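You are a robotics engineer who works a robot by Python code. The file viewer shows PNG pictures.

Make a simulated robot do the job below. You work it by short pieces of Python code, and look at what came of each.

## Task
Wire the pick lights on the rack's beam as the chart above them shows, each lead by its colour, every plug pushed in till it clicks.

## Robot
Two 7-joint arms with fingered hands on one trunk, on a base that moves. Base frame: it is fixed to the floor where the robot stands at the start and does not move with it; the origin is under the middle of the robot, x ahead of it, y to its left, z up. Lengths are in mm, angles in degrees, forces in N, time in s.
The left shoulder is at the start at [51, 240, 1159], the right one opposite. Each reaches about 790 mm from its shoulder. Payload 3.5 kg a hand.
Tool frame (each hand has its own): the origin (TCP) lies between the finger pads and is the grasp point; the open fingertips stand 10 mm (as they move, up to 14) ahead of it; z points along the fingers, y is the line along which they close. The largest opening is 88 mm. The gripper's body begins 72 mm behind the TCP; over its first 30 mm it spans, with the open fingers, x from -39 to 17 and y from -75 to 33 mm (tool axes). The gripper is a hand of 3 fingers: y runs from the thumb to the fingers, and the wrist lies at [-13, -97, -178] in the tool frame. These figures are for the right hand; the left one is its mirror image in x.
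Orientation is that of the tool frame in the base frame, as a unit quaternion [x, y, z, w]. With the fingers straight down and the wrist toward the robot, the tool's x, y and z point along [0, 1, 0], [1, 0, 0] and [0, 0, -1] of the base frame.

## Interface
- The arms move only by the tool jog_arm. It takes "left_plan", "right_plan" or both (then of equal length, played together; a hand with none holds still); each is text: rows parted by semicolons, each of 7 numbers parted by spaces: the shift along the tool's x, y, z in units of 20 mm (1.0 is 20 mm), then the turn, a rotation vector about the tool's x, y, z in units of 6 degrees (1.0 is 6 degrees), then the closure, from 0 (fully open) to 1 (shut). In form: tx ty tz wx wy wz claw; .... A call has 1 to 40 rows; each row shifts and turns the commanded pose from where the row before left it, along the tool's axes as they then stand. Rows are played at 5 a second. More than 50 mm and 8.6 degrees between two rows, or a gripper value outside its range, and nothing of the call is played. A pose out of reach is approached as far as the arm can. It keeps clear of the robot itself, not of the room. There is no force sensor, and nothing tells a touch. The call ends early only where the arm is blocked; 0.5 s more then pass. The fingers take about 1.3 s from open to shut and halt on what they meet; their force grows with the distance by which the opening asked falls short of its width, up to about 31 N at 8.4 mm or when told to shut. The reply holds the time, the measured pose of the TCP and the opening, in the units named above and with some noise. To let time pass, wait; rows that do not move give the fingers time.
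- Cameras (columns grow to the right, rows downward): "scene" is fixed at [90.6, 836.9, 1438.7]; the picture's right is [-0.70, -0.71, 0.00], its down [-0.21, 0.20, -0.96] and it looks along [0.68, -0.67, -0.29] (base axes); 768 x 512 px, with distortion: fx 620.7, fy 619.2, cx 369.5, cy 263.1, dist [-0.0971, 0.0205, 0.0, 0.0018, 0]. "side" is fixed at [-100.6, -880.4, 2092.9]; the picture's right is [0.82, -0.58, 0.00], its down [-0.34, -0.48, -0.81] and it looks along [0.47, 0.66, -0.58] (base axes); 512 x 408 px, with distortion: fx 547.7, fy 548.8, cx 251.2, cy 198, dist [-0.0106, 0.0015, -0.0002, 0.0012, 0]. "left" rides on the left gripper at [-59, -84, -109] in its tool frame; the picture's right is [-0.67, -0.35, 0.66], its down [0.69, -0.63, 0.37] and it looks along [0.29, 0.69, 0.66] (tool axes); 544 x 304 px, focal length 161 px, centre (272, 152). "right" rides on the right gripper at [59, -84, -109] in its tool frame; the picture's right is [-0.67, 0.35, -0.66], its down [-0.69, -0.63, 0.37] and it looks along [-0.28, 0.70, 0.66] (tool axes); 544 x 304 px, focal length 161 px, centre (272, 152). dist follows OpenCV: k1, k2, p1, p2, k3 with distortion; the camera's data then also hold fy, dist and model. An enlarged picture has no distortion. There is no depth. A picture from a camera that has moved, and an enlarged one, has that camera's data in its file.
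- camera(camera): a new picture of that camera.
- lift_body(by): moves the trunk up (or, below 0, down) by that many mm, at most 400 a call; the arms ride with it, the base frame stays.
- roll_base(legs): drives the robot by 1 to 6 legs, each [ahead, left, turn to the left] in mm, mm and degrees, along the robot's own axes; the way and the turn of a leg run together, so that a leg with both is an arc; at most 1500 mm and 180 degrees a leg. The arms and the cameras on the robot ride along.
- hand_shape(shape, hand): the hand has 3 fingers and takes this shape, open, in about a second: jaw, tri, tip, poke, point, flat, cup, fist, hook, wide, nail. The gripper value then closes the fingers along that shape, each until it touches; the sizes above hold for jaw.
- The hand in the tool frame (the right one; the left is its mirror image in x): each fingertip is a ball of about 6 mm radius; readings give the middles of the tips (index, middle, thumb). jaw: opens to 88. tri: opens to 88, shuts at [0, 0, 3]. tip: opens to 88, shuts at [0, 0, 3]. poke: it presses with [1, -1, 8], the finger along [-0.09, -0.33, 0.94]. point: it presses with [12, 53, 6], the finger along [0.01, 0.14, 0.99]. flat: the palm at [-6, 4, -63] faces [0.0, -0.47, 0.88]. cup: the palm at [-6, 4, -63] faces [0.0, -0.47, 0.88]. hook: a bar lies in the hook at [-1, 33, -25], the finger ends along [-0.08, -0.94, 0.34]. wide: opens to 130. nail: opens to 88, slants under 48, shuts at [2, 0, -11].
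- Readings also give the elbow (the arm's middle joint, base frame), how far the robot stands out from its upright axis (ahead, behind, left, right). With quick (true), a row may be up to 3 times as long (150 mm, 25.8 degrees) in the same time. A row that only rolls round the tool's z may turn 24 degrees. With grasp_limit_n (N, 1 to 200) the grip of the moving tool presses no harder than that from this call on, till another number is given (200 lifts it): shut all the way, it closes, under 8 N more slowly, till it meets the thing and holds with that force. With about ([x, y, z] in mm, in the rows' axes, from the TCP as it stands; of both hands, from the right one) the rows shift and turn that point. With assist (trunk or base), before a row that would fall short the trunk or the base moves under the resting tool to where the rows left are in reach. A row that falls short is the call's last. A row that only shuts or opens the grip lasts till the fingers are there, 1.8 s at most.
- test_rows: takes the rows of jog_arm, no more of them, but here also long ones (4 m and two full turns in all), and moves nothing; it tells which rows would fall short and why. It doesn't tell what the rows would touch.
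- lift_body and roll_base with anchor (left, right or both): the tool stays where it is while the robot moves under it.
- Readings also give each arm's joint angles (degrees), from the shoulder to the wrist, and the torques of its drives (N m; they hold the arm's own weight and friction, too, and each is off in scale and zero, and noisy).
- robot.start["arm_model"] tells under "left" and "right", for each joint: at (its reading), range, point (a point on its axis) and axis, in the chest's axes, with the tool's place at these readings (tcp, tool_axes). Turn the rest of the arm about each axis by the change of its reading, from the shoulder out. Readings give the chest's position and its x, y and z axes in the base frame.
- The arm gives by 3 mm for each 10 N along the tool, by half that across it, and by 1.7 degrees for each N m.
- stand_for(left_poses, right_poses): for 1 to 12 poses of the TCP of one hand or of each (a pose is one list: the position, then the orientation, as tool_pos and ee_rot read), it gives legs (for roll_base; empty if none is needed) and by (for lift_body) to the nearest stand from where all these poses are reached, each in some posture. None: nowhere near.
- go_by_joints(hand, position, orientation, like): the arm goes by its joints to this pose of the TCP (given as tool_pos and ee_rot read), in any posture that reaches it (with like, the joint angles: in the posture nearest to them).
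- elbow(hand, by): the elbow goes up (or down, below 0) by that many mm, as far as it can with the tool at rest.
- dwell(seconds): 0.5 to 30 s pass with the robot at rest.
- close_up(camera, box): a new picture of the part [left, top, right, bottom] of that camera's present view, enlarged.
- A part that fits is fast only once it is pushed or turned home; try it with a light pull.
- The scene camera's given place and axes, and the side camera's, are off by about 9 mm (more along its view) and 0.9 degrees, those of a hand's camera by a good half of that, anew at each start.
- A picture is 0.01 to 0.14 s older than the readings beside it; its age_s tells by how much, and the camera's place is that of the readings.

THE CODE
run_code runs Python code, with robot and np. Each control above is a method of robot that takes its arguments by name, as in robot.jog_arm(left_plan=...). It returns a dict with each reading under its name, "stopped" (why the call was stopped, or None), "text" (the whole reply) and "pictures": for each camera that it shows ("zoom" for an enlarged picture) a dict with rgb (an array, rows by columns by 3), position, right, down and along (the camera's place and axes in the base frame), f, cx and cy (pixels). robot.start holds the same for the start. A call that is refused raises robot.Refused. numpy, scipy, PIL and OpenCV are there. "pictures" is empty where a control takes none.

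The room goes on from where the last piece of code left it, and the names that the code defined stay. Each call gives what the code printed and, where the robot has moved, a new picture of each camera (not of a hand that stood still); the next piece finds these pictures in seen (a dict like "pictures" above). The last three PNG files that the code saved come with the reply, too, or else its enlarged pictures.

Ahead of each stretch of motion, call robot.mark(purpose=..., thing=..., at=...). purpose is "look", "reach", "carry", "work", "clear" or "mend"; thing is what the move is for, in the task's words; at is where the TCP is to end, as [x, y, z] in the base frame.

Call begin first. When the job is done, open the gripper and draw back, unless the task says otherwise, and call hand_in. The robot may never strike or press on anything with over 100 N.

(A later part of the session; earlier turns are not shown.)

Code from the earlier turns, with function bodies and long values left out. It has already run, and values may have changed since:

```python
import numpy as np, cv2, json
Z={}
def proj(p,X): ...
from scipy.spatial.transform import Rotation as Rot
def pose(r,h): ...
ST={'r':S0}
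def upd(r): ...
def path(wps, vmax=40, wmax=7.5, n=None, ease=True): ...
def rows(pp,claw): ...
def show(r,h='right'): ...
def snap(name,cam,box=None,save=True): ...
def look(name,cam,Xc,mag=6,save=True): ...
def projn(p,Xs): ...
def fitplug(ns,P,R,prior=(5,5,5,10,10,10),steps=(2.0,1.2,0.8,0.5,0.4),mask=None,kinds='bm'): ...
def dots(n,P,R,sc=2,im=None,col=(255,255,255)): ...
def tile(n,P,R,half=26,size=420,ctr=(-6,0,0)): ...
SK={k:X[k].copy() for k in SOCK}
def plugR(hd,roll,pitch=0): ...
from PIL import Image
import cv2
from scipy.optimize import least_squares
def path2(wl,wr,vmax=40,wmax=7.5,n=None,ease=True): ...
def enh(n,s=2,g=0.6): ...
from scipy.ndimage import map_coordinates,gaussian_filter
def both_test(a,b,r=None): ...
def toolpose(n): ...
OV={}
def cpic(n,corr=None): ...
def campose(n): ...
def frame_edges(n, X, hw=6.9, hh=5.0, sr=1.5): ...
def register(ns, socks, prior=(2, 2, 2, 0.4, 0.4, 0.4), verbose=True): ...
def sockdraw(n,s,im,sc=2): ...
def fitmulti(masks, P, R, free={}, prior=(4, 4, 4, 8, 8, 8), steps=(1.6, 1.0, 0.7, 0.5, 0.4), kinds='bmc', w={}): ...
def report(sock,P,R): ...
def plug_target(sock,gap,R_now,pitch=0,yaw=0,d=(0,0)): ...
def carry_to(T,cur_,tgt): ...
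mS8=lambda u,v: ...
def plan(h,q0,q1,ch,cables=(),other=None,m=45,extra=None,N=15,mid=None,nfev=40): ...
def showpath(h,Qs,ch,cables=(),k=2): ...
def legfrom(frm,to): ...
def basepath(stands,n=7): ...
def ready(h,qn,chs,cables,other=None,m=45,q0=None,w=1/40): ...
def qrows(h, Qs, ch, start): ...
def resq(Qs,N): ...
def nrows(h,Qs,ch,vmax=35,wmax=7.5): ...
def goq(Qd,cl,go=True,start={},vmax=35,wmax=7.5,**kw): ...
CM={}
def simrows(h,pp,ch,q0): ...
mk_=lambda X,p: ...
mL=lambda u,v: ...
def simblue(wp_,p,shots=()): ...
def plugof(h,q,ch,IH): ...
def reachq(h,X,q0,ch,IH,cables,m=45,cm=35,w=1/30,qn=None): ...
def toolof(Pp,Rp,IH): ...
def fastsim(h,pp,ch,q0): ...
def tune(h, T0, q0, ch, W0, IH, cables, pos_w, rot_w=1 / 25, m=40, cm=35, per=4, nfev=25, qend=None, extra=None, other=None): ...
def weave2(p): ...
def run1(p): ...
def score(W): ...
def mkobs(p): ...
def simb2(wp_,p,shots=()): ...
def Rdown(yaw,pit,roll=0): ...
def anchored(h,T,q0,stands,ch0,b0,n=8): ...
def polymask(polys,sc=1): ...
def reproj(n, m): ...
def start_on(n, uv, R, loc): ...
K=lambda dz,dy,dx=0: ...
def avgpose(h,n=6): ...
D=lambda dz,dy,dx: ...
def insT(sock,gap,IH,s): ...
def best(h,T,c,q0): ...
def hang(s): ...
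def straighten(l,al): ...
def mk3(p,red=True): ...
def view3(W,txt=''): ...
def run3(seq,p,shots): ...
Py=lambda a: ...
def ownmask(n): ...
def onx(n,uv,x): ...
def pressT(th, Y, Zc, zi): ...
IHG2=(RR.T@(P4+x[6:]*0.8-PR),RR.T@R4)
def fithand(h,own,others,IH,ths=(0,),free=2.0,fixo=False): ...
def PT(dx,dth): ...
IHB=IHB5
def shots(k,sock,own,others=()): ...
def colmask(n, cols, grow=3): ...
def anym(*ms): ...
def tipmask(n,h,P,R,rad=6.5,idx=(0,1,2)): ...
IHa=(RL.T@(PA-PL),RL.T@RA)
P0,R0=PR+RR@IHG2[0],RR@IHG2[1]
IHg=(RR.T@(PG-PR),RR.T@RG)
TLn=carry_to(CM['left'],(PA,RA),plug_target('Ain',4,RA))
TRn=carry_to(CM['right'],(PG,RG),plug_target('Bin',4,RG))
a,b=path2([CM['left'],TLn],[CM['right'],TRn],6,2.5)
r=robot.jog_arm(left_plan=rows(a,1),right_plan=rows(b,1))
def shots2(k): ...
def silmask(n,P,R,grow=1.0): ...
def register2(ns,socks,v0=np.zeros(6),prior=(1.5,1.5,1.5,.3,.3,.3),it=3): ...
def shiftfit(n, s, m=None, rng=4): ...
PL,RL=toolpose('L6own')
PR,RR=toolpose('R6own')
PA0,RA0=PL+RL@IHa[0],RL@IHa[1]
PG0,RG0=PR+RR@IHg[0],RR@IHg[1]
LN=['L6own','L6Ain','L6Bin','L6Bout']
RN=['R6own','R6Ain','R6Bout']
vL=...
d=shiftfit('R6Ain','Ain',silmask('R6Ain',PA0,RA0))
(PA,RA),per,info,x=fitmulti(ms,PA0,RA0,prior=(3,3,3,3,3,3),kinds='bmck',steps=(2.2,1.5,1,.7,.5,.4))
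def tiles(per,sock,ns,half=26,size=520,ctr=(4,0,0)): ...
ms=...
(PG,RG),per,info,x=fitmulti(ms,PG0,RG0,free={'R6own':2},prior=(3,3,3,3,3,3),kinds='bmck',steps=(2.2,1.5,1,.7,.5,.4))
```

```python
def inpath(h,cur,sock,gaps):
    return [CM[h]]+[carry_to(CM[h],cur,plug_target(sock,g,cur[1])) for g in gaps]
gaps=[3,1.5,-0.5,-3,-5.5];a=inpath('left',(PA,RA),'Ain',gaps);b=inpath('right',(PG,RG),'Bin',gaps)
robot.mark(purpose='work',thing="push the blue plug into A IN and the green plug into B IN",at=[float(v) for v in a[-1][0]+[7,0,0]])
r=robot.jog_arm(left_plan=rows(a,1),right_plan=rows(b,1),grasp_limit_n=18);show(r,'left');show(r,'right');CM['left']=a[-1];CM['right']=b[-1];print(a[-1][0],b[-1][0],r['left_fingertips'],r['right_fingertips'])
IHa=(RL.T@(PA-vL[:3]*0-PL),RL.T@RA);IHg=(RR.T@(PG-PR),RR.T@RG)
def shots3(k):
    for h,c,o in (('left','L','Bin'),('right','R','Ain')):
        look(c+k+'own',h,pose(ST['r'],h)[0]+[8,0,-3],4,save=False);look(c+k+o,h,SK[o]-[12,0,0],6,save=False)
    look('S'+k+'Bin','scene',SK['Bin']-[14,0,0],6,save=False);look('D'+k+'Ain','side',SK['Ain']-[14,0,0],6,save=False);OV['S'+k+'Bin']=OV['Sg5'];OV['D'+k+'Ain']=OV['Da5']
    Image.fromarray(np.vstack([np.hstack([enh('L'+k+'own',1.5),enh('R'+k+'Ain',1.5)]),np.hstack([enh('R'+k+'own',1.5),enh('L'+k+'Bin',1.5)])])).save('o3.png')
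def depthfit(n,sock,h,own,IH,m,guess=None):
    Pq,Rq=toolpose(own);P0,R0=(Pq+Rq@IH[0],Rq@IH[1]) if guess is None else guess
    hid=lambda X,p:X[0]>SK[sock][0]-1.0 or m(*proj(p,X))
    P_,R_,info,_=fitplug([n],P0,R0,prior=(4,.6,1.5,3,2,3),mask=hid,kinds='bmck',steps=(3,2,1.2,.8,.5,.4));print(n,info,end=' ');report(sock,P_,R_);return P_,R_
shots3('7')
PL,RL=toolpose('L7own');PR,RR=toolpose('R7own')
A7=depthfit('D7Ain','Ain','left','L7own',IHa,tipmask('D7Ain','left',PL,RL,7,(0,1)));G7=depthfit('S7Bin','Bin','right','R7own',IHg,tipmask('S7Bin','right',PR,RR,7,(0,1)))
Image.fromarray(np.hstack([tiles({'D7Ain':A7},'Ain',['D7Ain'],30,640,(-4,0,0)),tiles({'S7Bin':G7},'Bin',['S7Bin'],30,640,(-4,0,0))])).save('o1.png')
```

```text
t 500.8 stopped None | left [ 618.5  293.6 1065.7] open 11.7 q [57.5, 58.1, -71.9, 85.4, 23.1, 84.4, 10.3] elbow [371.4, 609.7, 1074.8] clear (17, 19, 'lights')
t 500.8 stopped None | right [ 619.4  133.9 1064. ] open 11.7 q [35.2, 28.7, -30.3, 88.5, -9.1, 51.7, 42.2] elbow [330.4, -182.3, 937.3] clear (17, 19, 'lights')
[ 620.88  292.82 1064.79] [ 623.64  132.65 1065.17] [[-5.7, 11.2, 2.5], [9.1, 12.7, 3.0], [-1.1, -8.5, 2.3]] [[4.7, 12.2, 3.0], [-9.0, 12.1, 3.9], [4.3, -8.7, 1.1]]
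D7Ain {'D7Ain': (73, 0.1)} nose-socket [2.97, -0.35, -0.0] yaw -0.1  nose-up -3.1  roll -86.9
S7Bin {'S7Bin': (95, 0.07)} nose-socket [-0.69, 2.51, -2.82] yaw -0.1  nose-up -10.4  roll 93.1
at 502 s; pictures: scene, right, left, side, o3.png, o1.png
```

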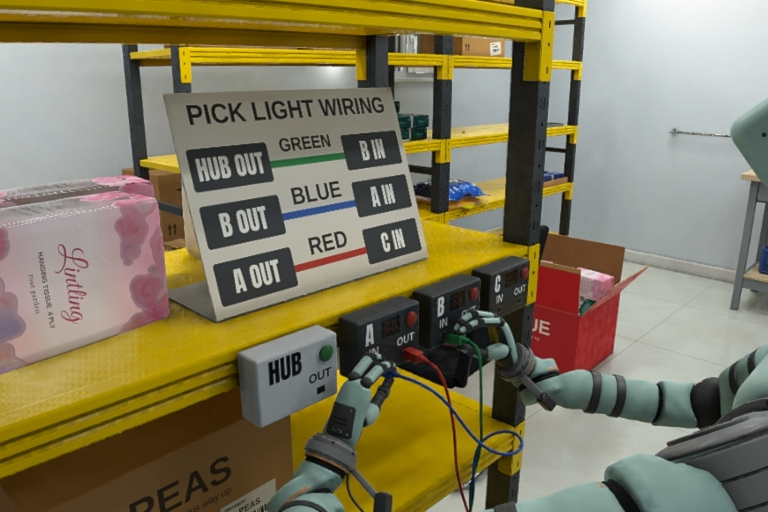

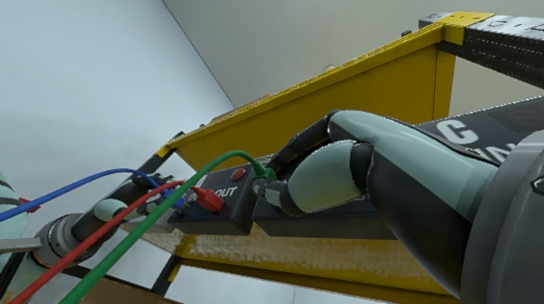

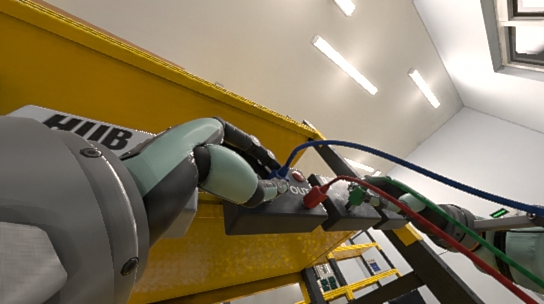

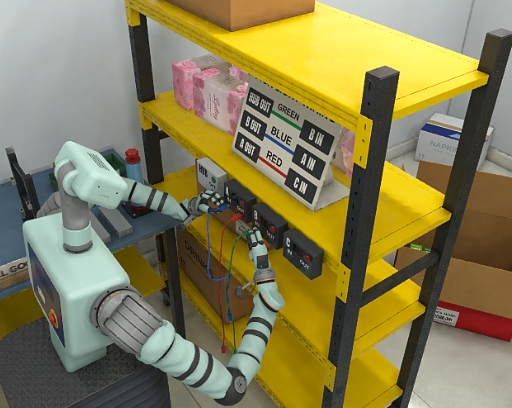

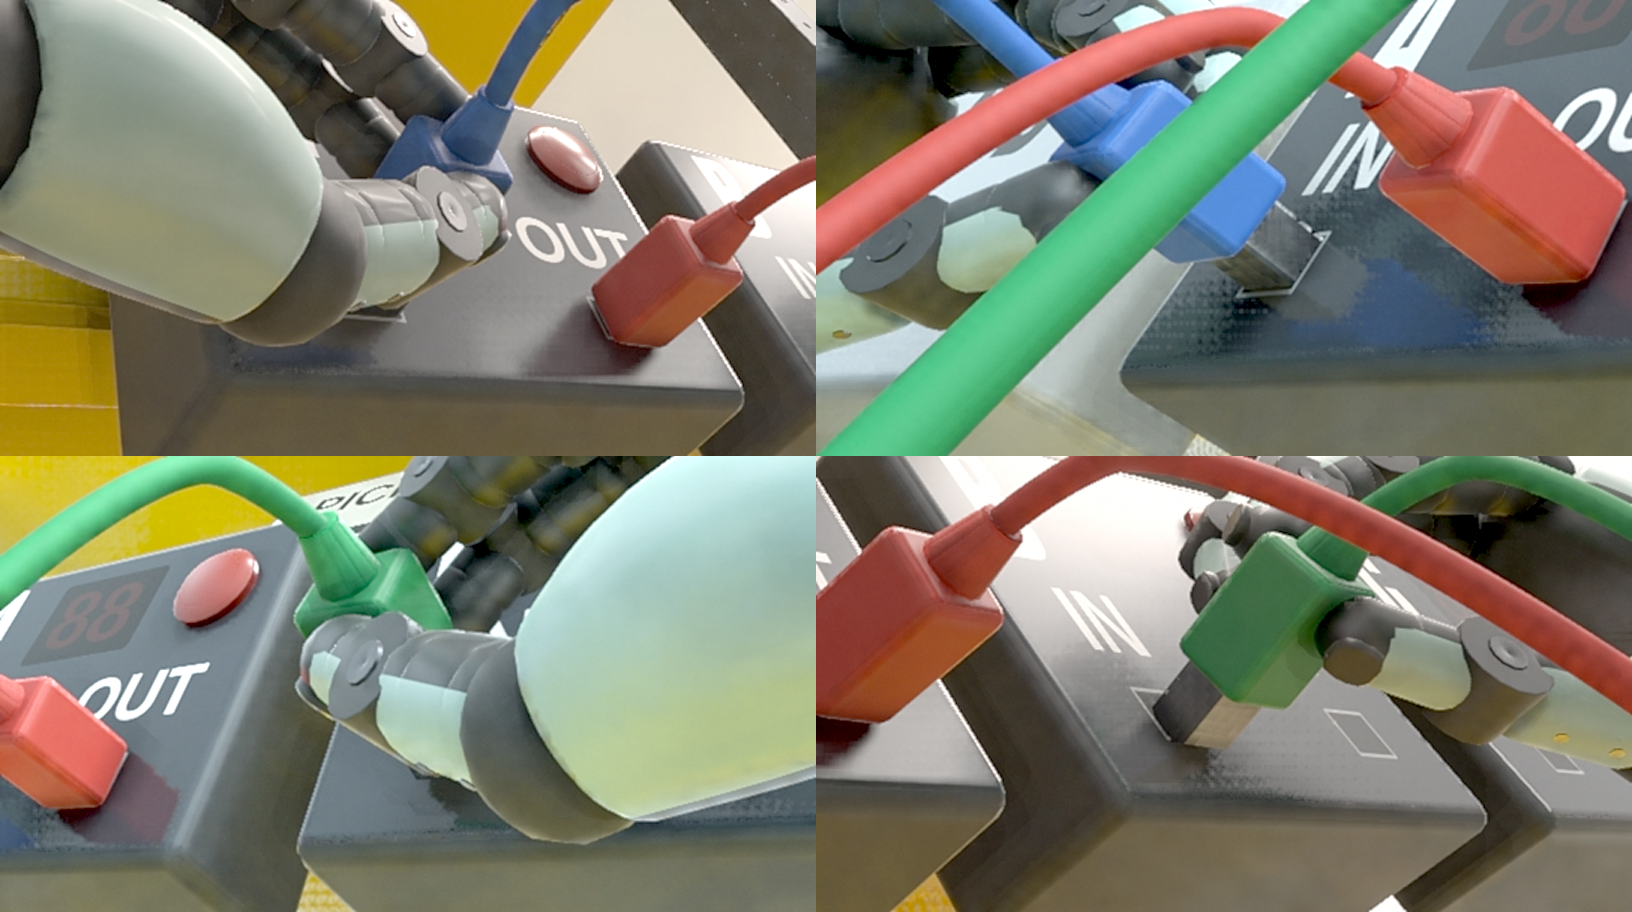

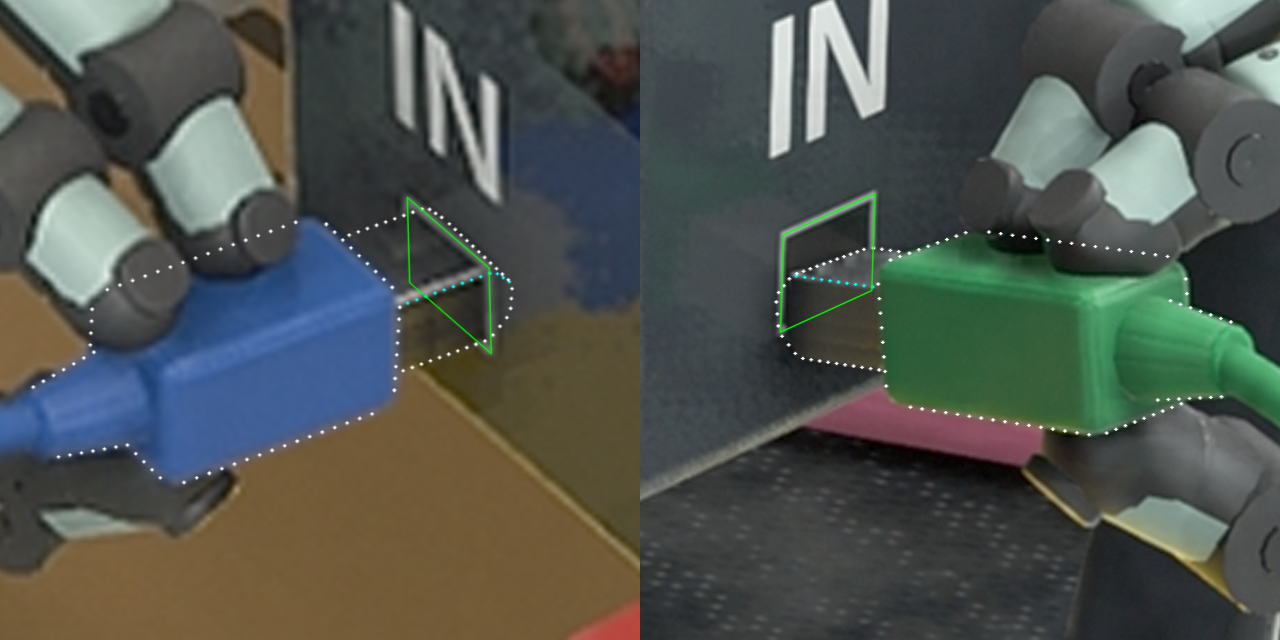

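```python
def meas_green(k,guess,sock='Bin'):
    PR,RR=toolpose('R'+k+'own');n='L'+k+sock;OV.pop(n,None);d=shiftfit(n,'Bout');register2([n],[(n,sock,silmask(n,*guess,1.5)),(n,'Bout',None)],v0=np.r_[d,0,0,0],prior=(1,1,1,.2,.2,.2))
    ms={n:anym(colmask(n,'RB'),tipmask(n,'right',PR,RR,5,(2,))),'S'+k+sock:tipmask('S'+k+sock,'right',PR,RR,7,(0,1)),'R'+k+'own':ownmask('R'+k+'own')}
    (P_,R_),per,info,x=fitmulti(ms,*guess,free={'R'+k+'own':2},prior=(3,3,3,5,5,5),kinds='bmck',steps=(2.5,1.6,1,.7,.5,.4));print(info,x[6:]);report(sock,P_,R_)
    print('   in tool',RR.T@(P_-PR),RR.T@R_[:,0],'tool',PR,np.degrees(Rot.from_matrix(RR@CM['right'][1].T).as_rotvec()));return (P_,R_),per
G7b,per=meas_green('7',G7);Image.fromarray(tiles(per,'Bin',list(per))).save('o2.png')
robot.mark(purpose='mend',thing="green plug caught on the rim of B IN: back off and realign",at=[float(v) for v in CM['right'][0]-[8,0,0]])
T1=(CM['right'][0]-[9,0,0],CM['right'][1]);r=robot.jog_arm(right_plan=rows(path([CM['right'],T1],5),1));show(r,'right');CM['right']=T1;print(r['right_fingertips'])
shots3('8');PR,RR=toolpose('R8own');G8,per=meas_green('8',(PR+RR@IHg[0],RR@IHg[1]));Image.fromarray(tiles(per,'Bin',list(per))).save('o1.png')
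```

```text
reg L7Bin [1.31, -0.31, -1.36, -0.02, -0.03, -0.02] 28 med 0.042
{'L7Bin': (106, 0.06), 'S7Bin': (96, 0.13), 'R7own': (61, 0.14)} [-0.07  1.    0.64]
nose-socket [0.83, 0.37, -3.87] yaw 1.1  nose-up -9.6  roll 93.8
   in tool [-14.59   0.58   8.92] [-0.95 -0.11  0.3 ] tool [ 621.7   133.62 1064.51] [-0.04 -0.02  0.19]
t 502.9 stopped None | right [ 614.2  135.  1062.6] open 11.8 q [33.8, 28.9, -30.2, 90.7, -8.9, 50.5, 42.0] elbow [325.1, -188.2, 932.1] clear (24, 19, 'lights')
[[5.4, 10.1, 3.1], [-8.8, 14.0, 3.9], [-2.8, -9.2, 0.9]]
reg L8Bin [1.5, 0.47, -1.3, -0.04, -0.03, -0.06] 41 med 0.04000000000000001
{'L8Bin': (92, 0.07), 'S8Bin': (95, 0.11), 'R8own': (42, 0.13)} [-4.88 -6.2  -3.59]
nose-socket [-3.65, 2.62, 0.9] yaw 4.1  nose-up 4.4  roll 86.8
   in tool [-16.84   2.36  12.69] [-0.92  0.13  0.38] tool [ 613.7   132.46 1064.12] [-0.01  0.07  0.06]
at 504 s; pictures: scene, right, side, o2.png, o3.png, o1.png
```

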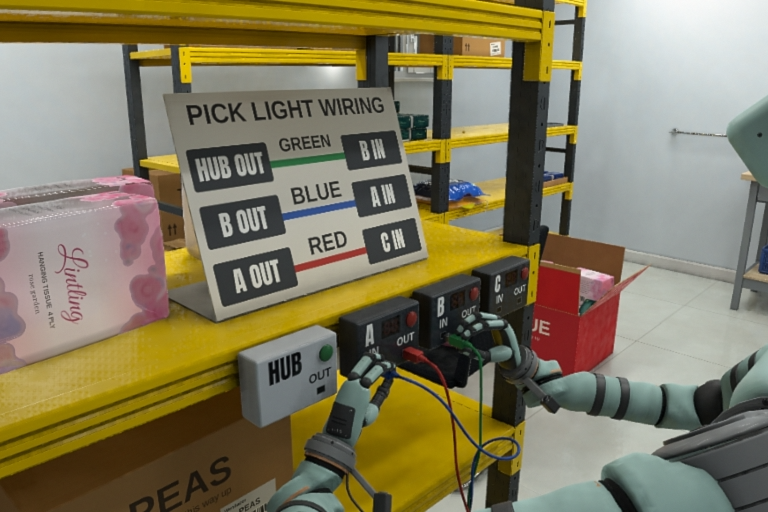

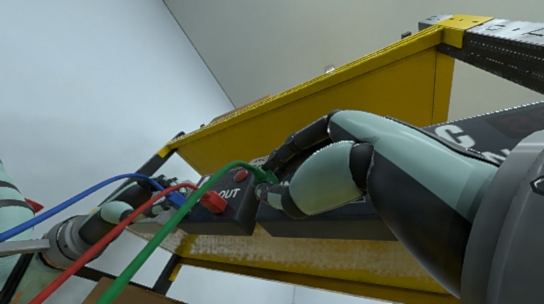

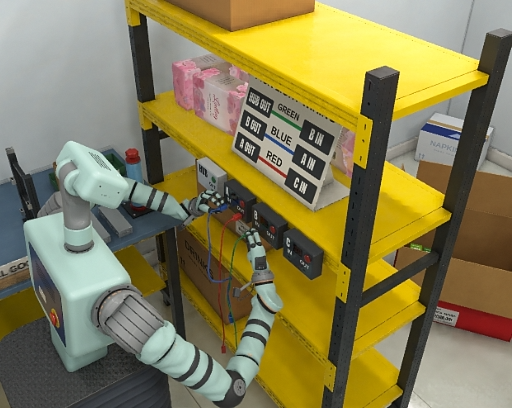

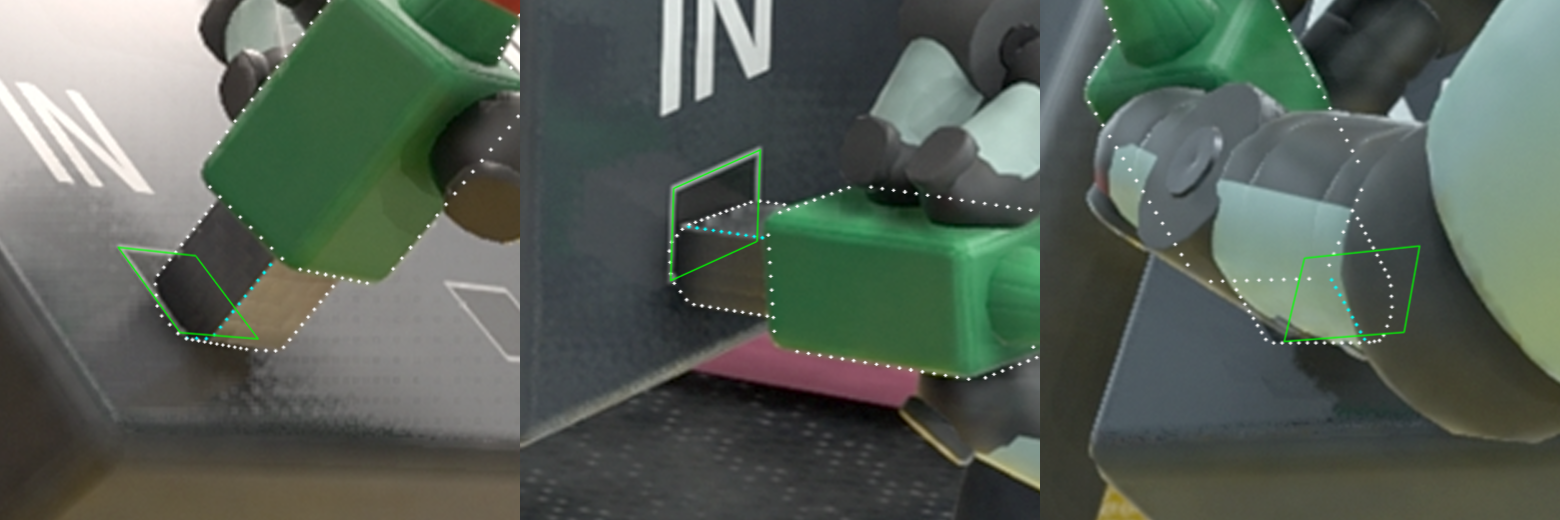

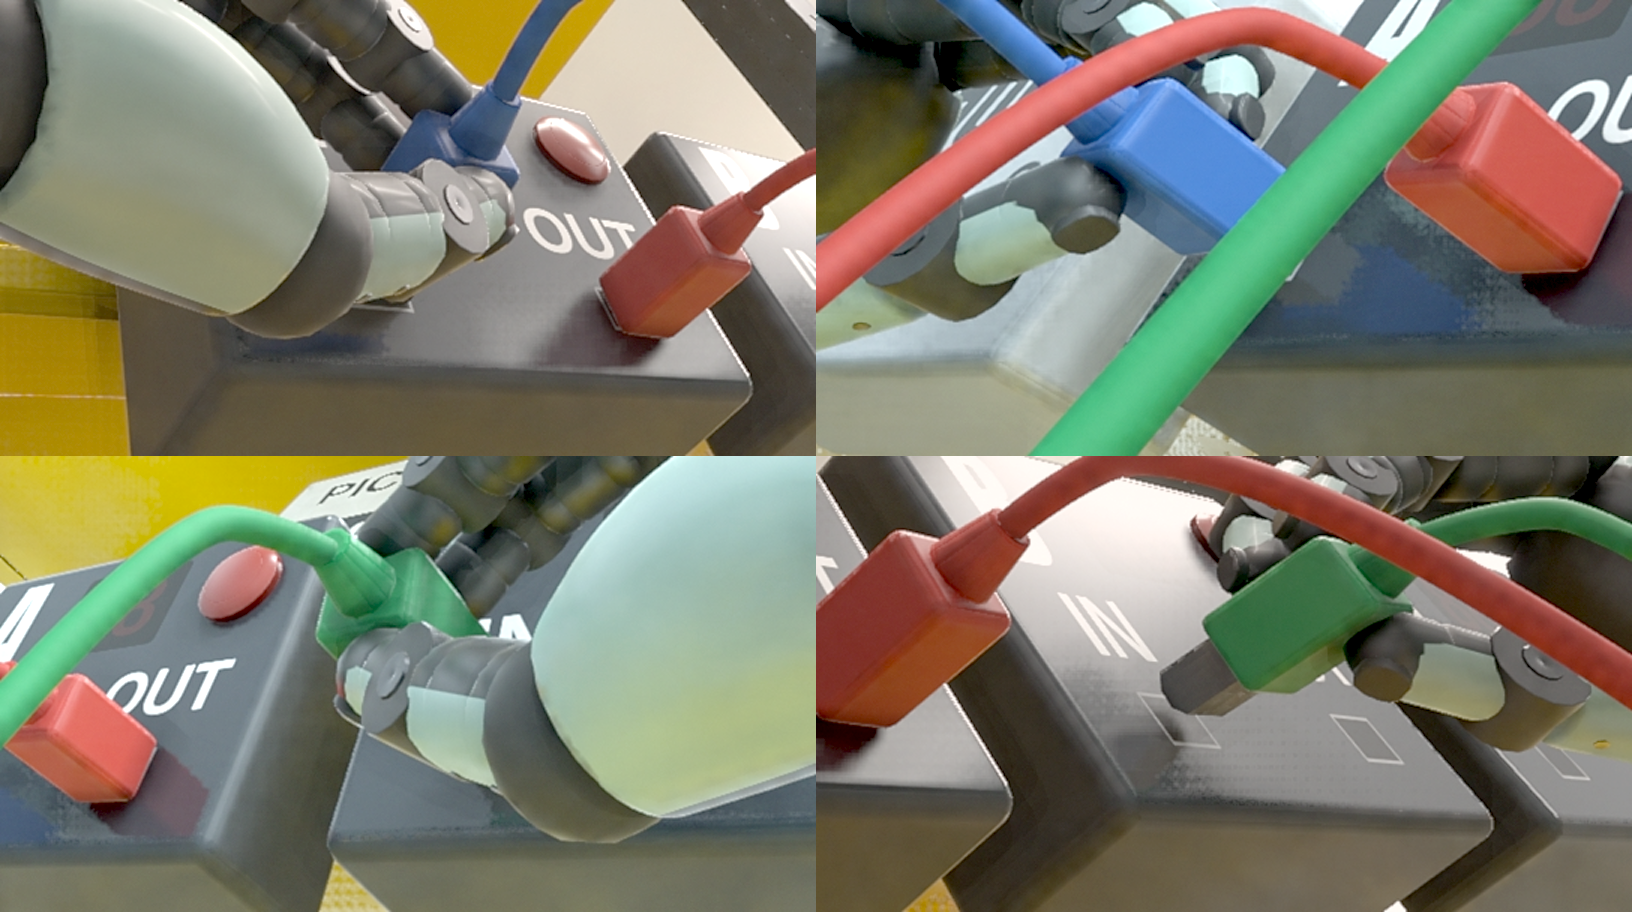

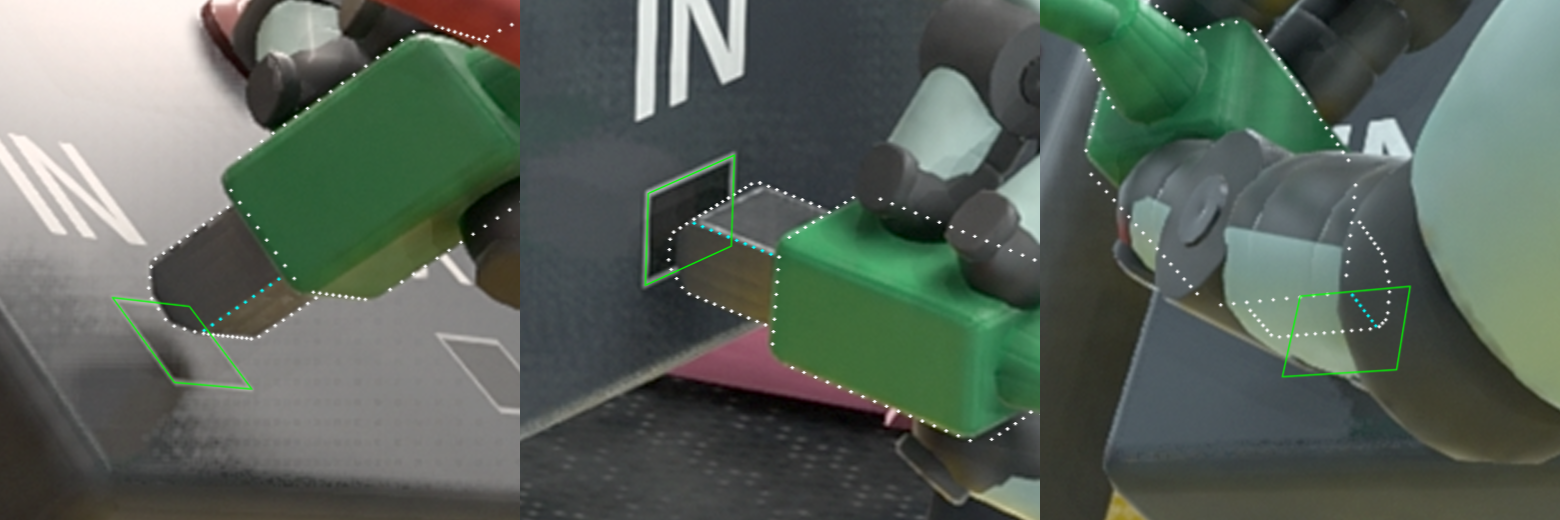

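```python
shots3('9');G9,per=meas_green('9',G8);Image.fromarray(tiles(per,'Bin',list(per))).save('o1.png')
shots3('10');G10,per=meas_green('10',G9)
ims=[]
for n in ('R6own','R7own','R8own','R9own','R10own'):
    im=reproj(n,'R6own')[20:230,160:360];im=(255*(im/255.)**0.6).astype(np.uint8);im=cv2.resize(im,None,fx=1.9,fy=1.9,interpolation=cv2.INTER_CUBIC)
    for y in range(0,400,40):cv2.line(im,(0,y),(380,y),(255,0,0),1)
    for x in range(0,380,40):cv2.line(im,(x,0),(x,400),(255,0,0),1)
    ims.append(im)
Image.fromarray(np.hstack(ims)).save('o2.png')
```

```text
reg L9Bin [1.36, 0.08, -1.12, -0.03, -0.03, -0.02] 27 med 0.04000000000000001
{'L9Bin': (92, 0.12), 'S9Bin': (101, 0.12), 'R9own': (46, 0.07)} [-2.75 -3.12 -0.54]
nose-socket [-2.97, -1.08, -1.09] yaw -2.8  nose-up 0.4  roll 90.6
   in tool [-17.91   1.83  10.79] [-0.96  0.08  0.26] tool [ 613.92  132.46 1063.9 ] [-0.01  0.08  0.06]
reg L10Bin [1.35, 0.58, -0.99, 0.02, -0.03, -0.04] 33 med 0.038000000000000006
{'L10Bin': (96, 0.07), 'S10Bin': (97, 0.12), 'R10own': (51, 0.1)} [-4.1  -4.85 -2.59]
nose-socket [-3.81, -1.95, -3.03] yaw -4.8  nose-up -3.9  roll 90.5
   in tool [-17.29   0.91  10.03] [-0.98  0.01  0.22] tool [ 614.02  132.47 1063.89] [-0.02  0.08  0.06]
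at 514 s; pictures: o1.png, o3.png, o2.png
```

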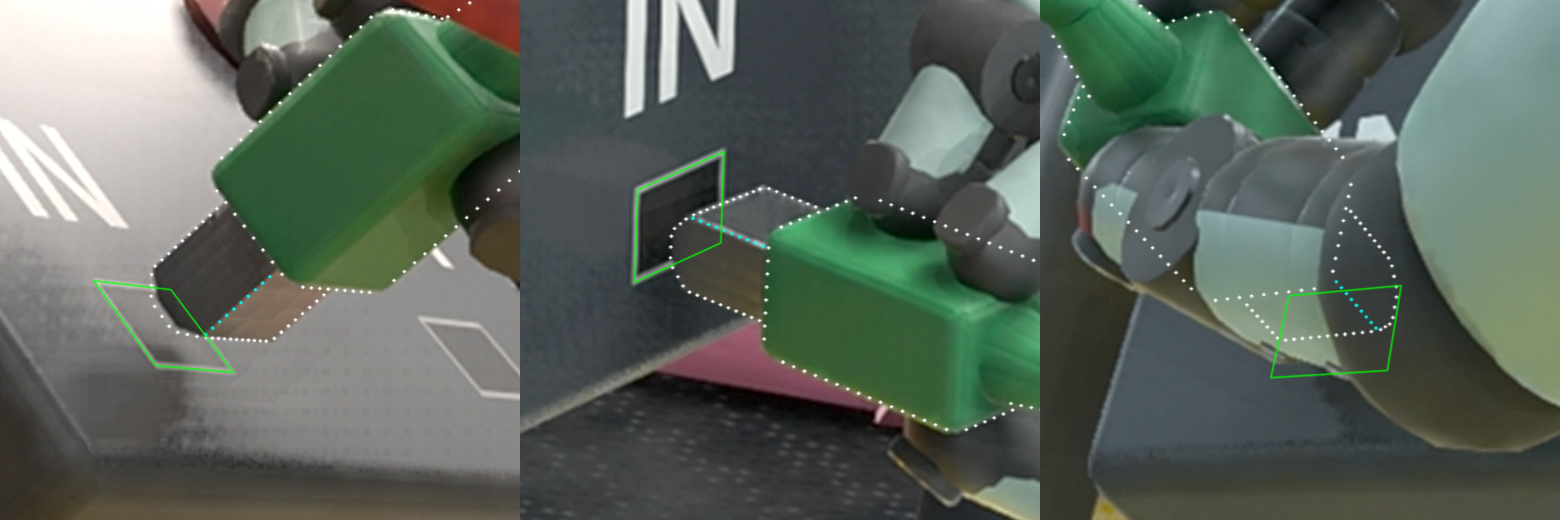

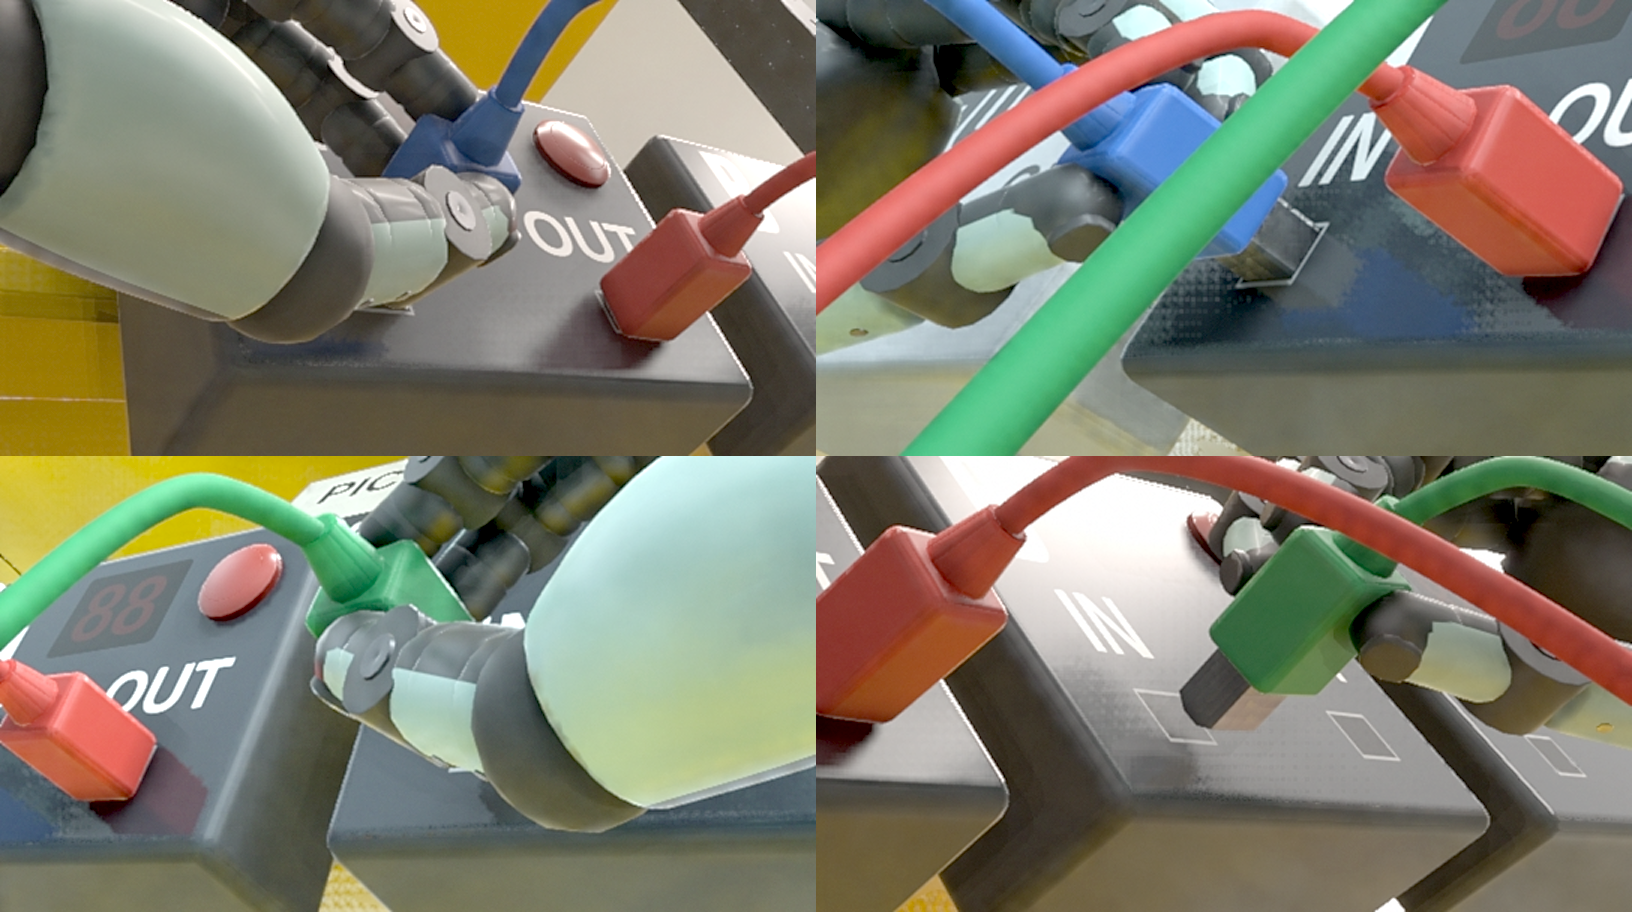

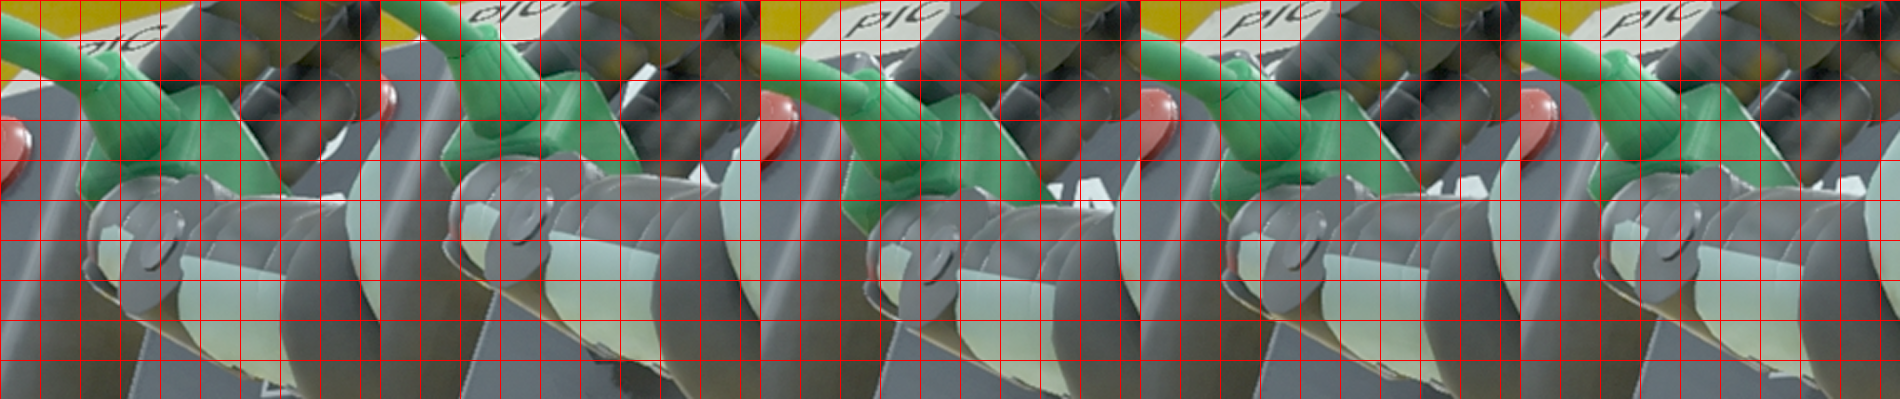

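```python
robot.jog_arm(right_plan='0 0 0 0 0 0 1',grasp_limit_n=13)
robot.mark(purpose='work',thing="push the blue plug into A IN till it clicks",at=[float(v) for v in insT('Ain',-12.4,IHa,-1)[0]])
ex=plugR(0.24,0)[:,0]
def push(h,ds,lim,lat=(0,0)):
    C0=CM[h];pp=[C0]+[(C0[0]+ex*d+np.array([0,lat[0],lat[1]])*min(1,abs(d/ds[-1])*2),C0[1]) for d in ds]
    r=robot.jog_arm(**{h+'_plan':rows(pp,1)},grasp_limit_n=lim);upd(r);CM[h]=pp[-1];print('t',r['time'],r['stopped'],h,'cmd',pp[-1][0].round(1),'at',r[h+'_tool_pos'],r[h+'_opening'],r[h+'_fingertips']);return r
push('left',[2,4],18);r=push('left',[2,4,6],25);print(r['right_fingertips'],r['right_opening'])
shots3('11');PL,RL=toolpose('L11own');print(PL)
A11=depthfit('D11Ain','Ain','left','L11own',IHa,tipmask('D11Ain','left',PL,RL,7,(0,1)),guess=plug_target('Ain',-8,RA))
Image.fromarray(tiles({'D11Ain':A11},'Ain',['D11Ain'],34,700,(-8,0,0))).save('o1.png')
```

```text
t 519.9 None left cmd [ 624.9  292.8 1064.8] at [623.9, 293.0, 1064.9] 11.7 [[-5.7, 11.2, 2.5], [8.7, 11.9, 3.5], [-0.3, -8.6, 1.1]]
t 520.8 None left cmd [ 630.9  292.9 1064.8] at [626.1, 294.4, 1065.3] 10.3 [[-5.6, 11.5, 3.0], [8.7, 11.9, 3.5], [-2.9, -8.0, 0.8]]
[[4.2, 11.7, 4.0], [-7.6, 12.4, 3.5], [0.7, -9.4, 1.1]] 11.5
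[ 625.99  295.56 1065.19]
D11Ain {'D11Ain': (57, 0.11)} nose-socket [8.46, 0.48, -0.97] yaw -0.5  nose-up -4.3  roll -86.7
at 522 s; pictures: scene, left, side, o3.png, o1.png
```

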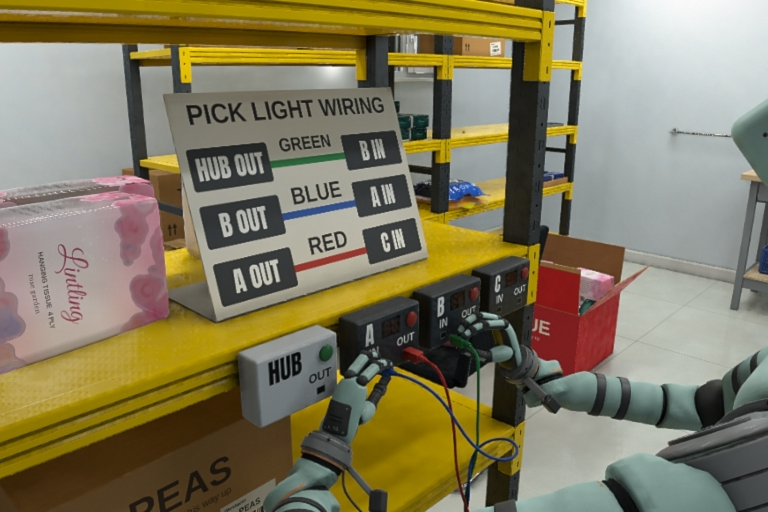

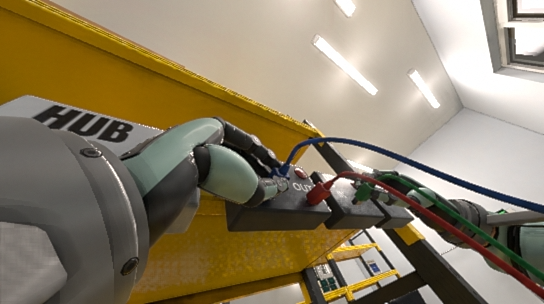

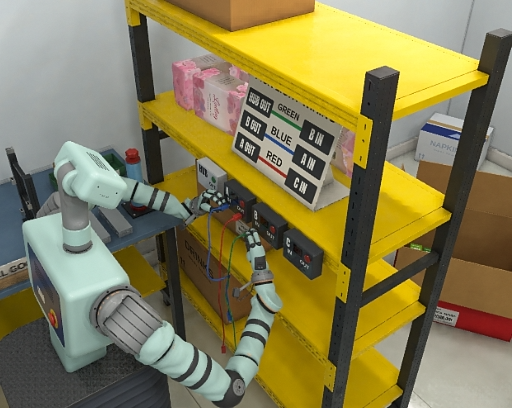

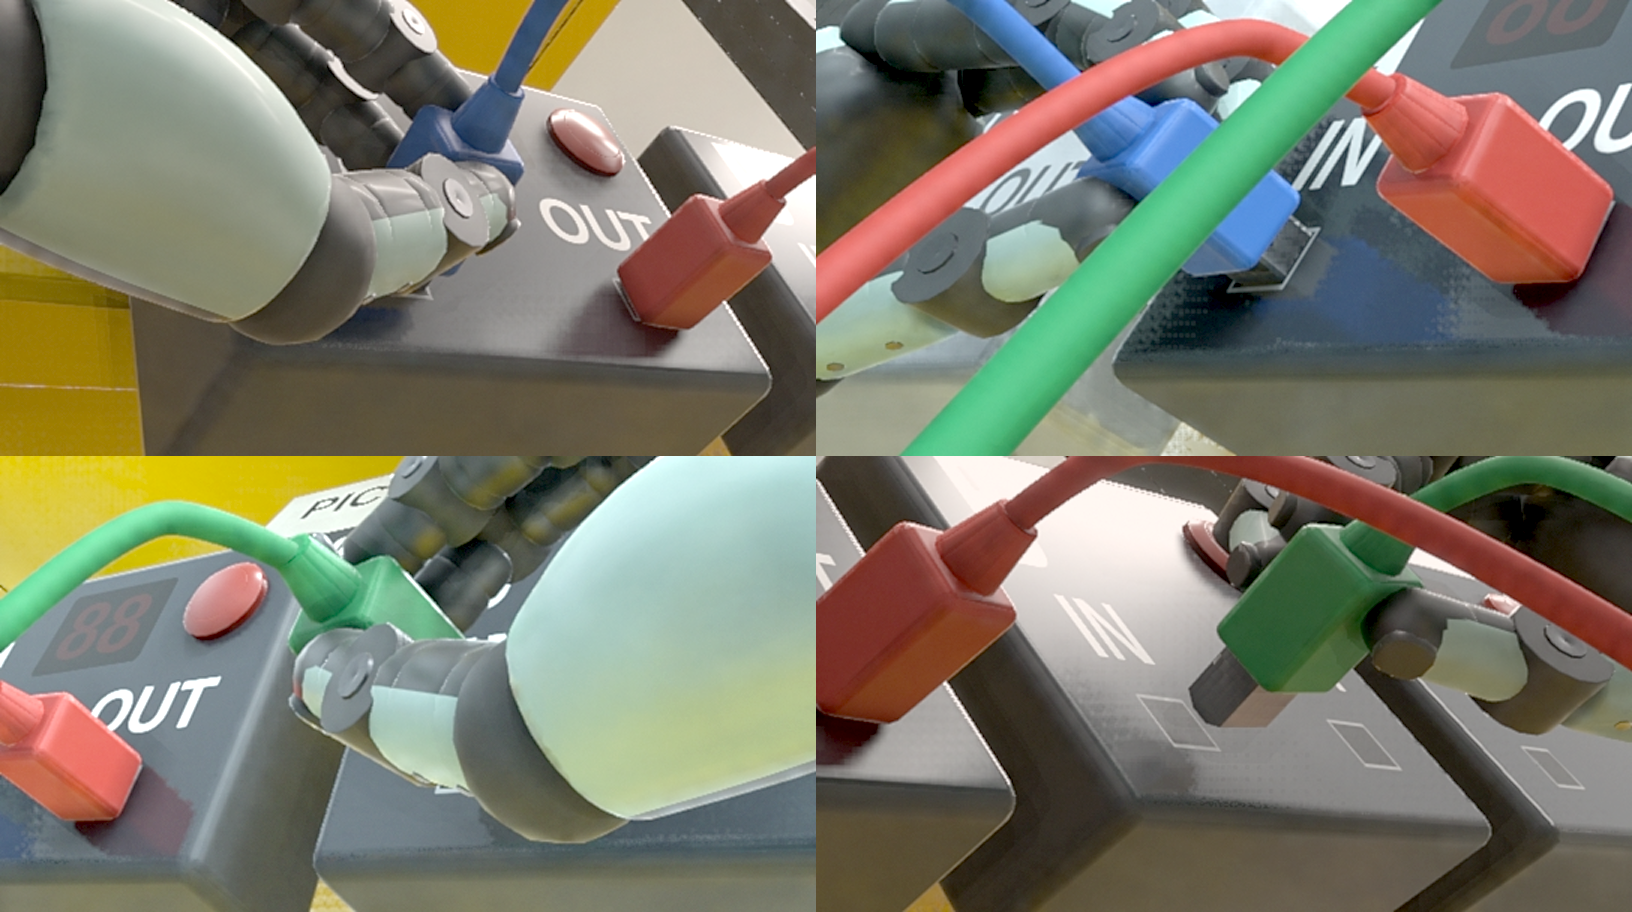

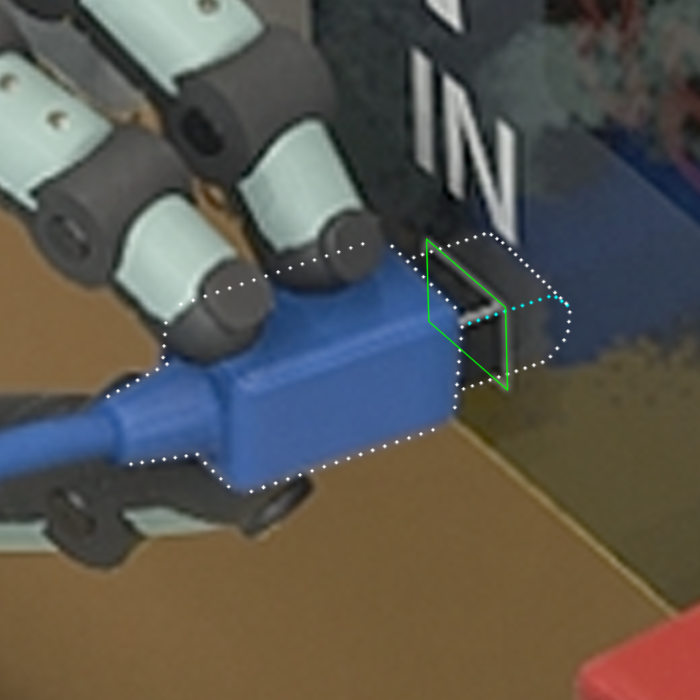

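```python
r=push('left',[2,4,6,8],27,lat=(0,-1.0));print(r['right_fingertips'])
shots3('12');PL,RL=toolpose('L12own');print(PL)
A12=depthfit('D12Ain','Ain','left','L12own',IHa,tipmask('D12Ain','left',PL,RL,7,(0,1)),guess=plug_target('Ain',-11.5,RA))
Image.fromarray(tiles({'D12Ain':A12},'Ain',['D12Ain'],34,700,(-8,0,0))).save('o1.png')
```

```text
t 527.4 None left cmd [ 638.9  292.9 1063.8] at [632.6, 294.9, 1063.9] 10.4 [[-8.7, 10.8, 2.7], [8.7, 11.9, 3.5], [-1.6, -9.0, 0.5]]
[[4.2, 11.7, 4.0], [-8.6, 14.3, 3.3], [1.0, -9.0, 2.1]]
[ 632.64  295.01 1065.09]
D12Ain {'D12Ain': (33, 0.01)} nose-socket [13.47, 0.16, -0.22] yaw 0.5  nose-up -1.0  roll -88.8
at 529 s; pictures: scene, left, side, o3.png, o1.png
```

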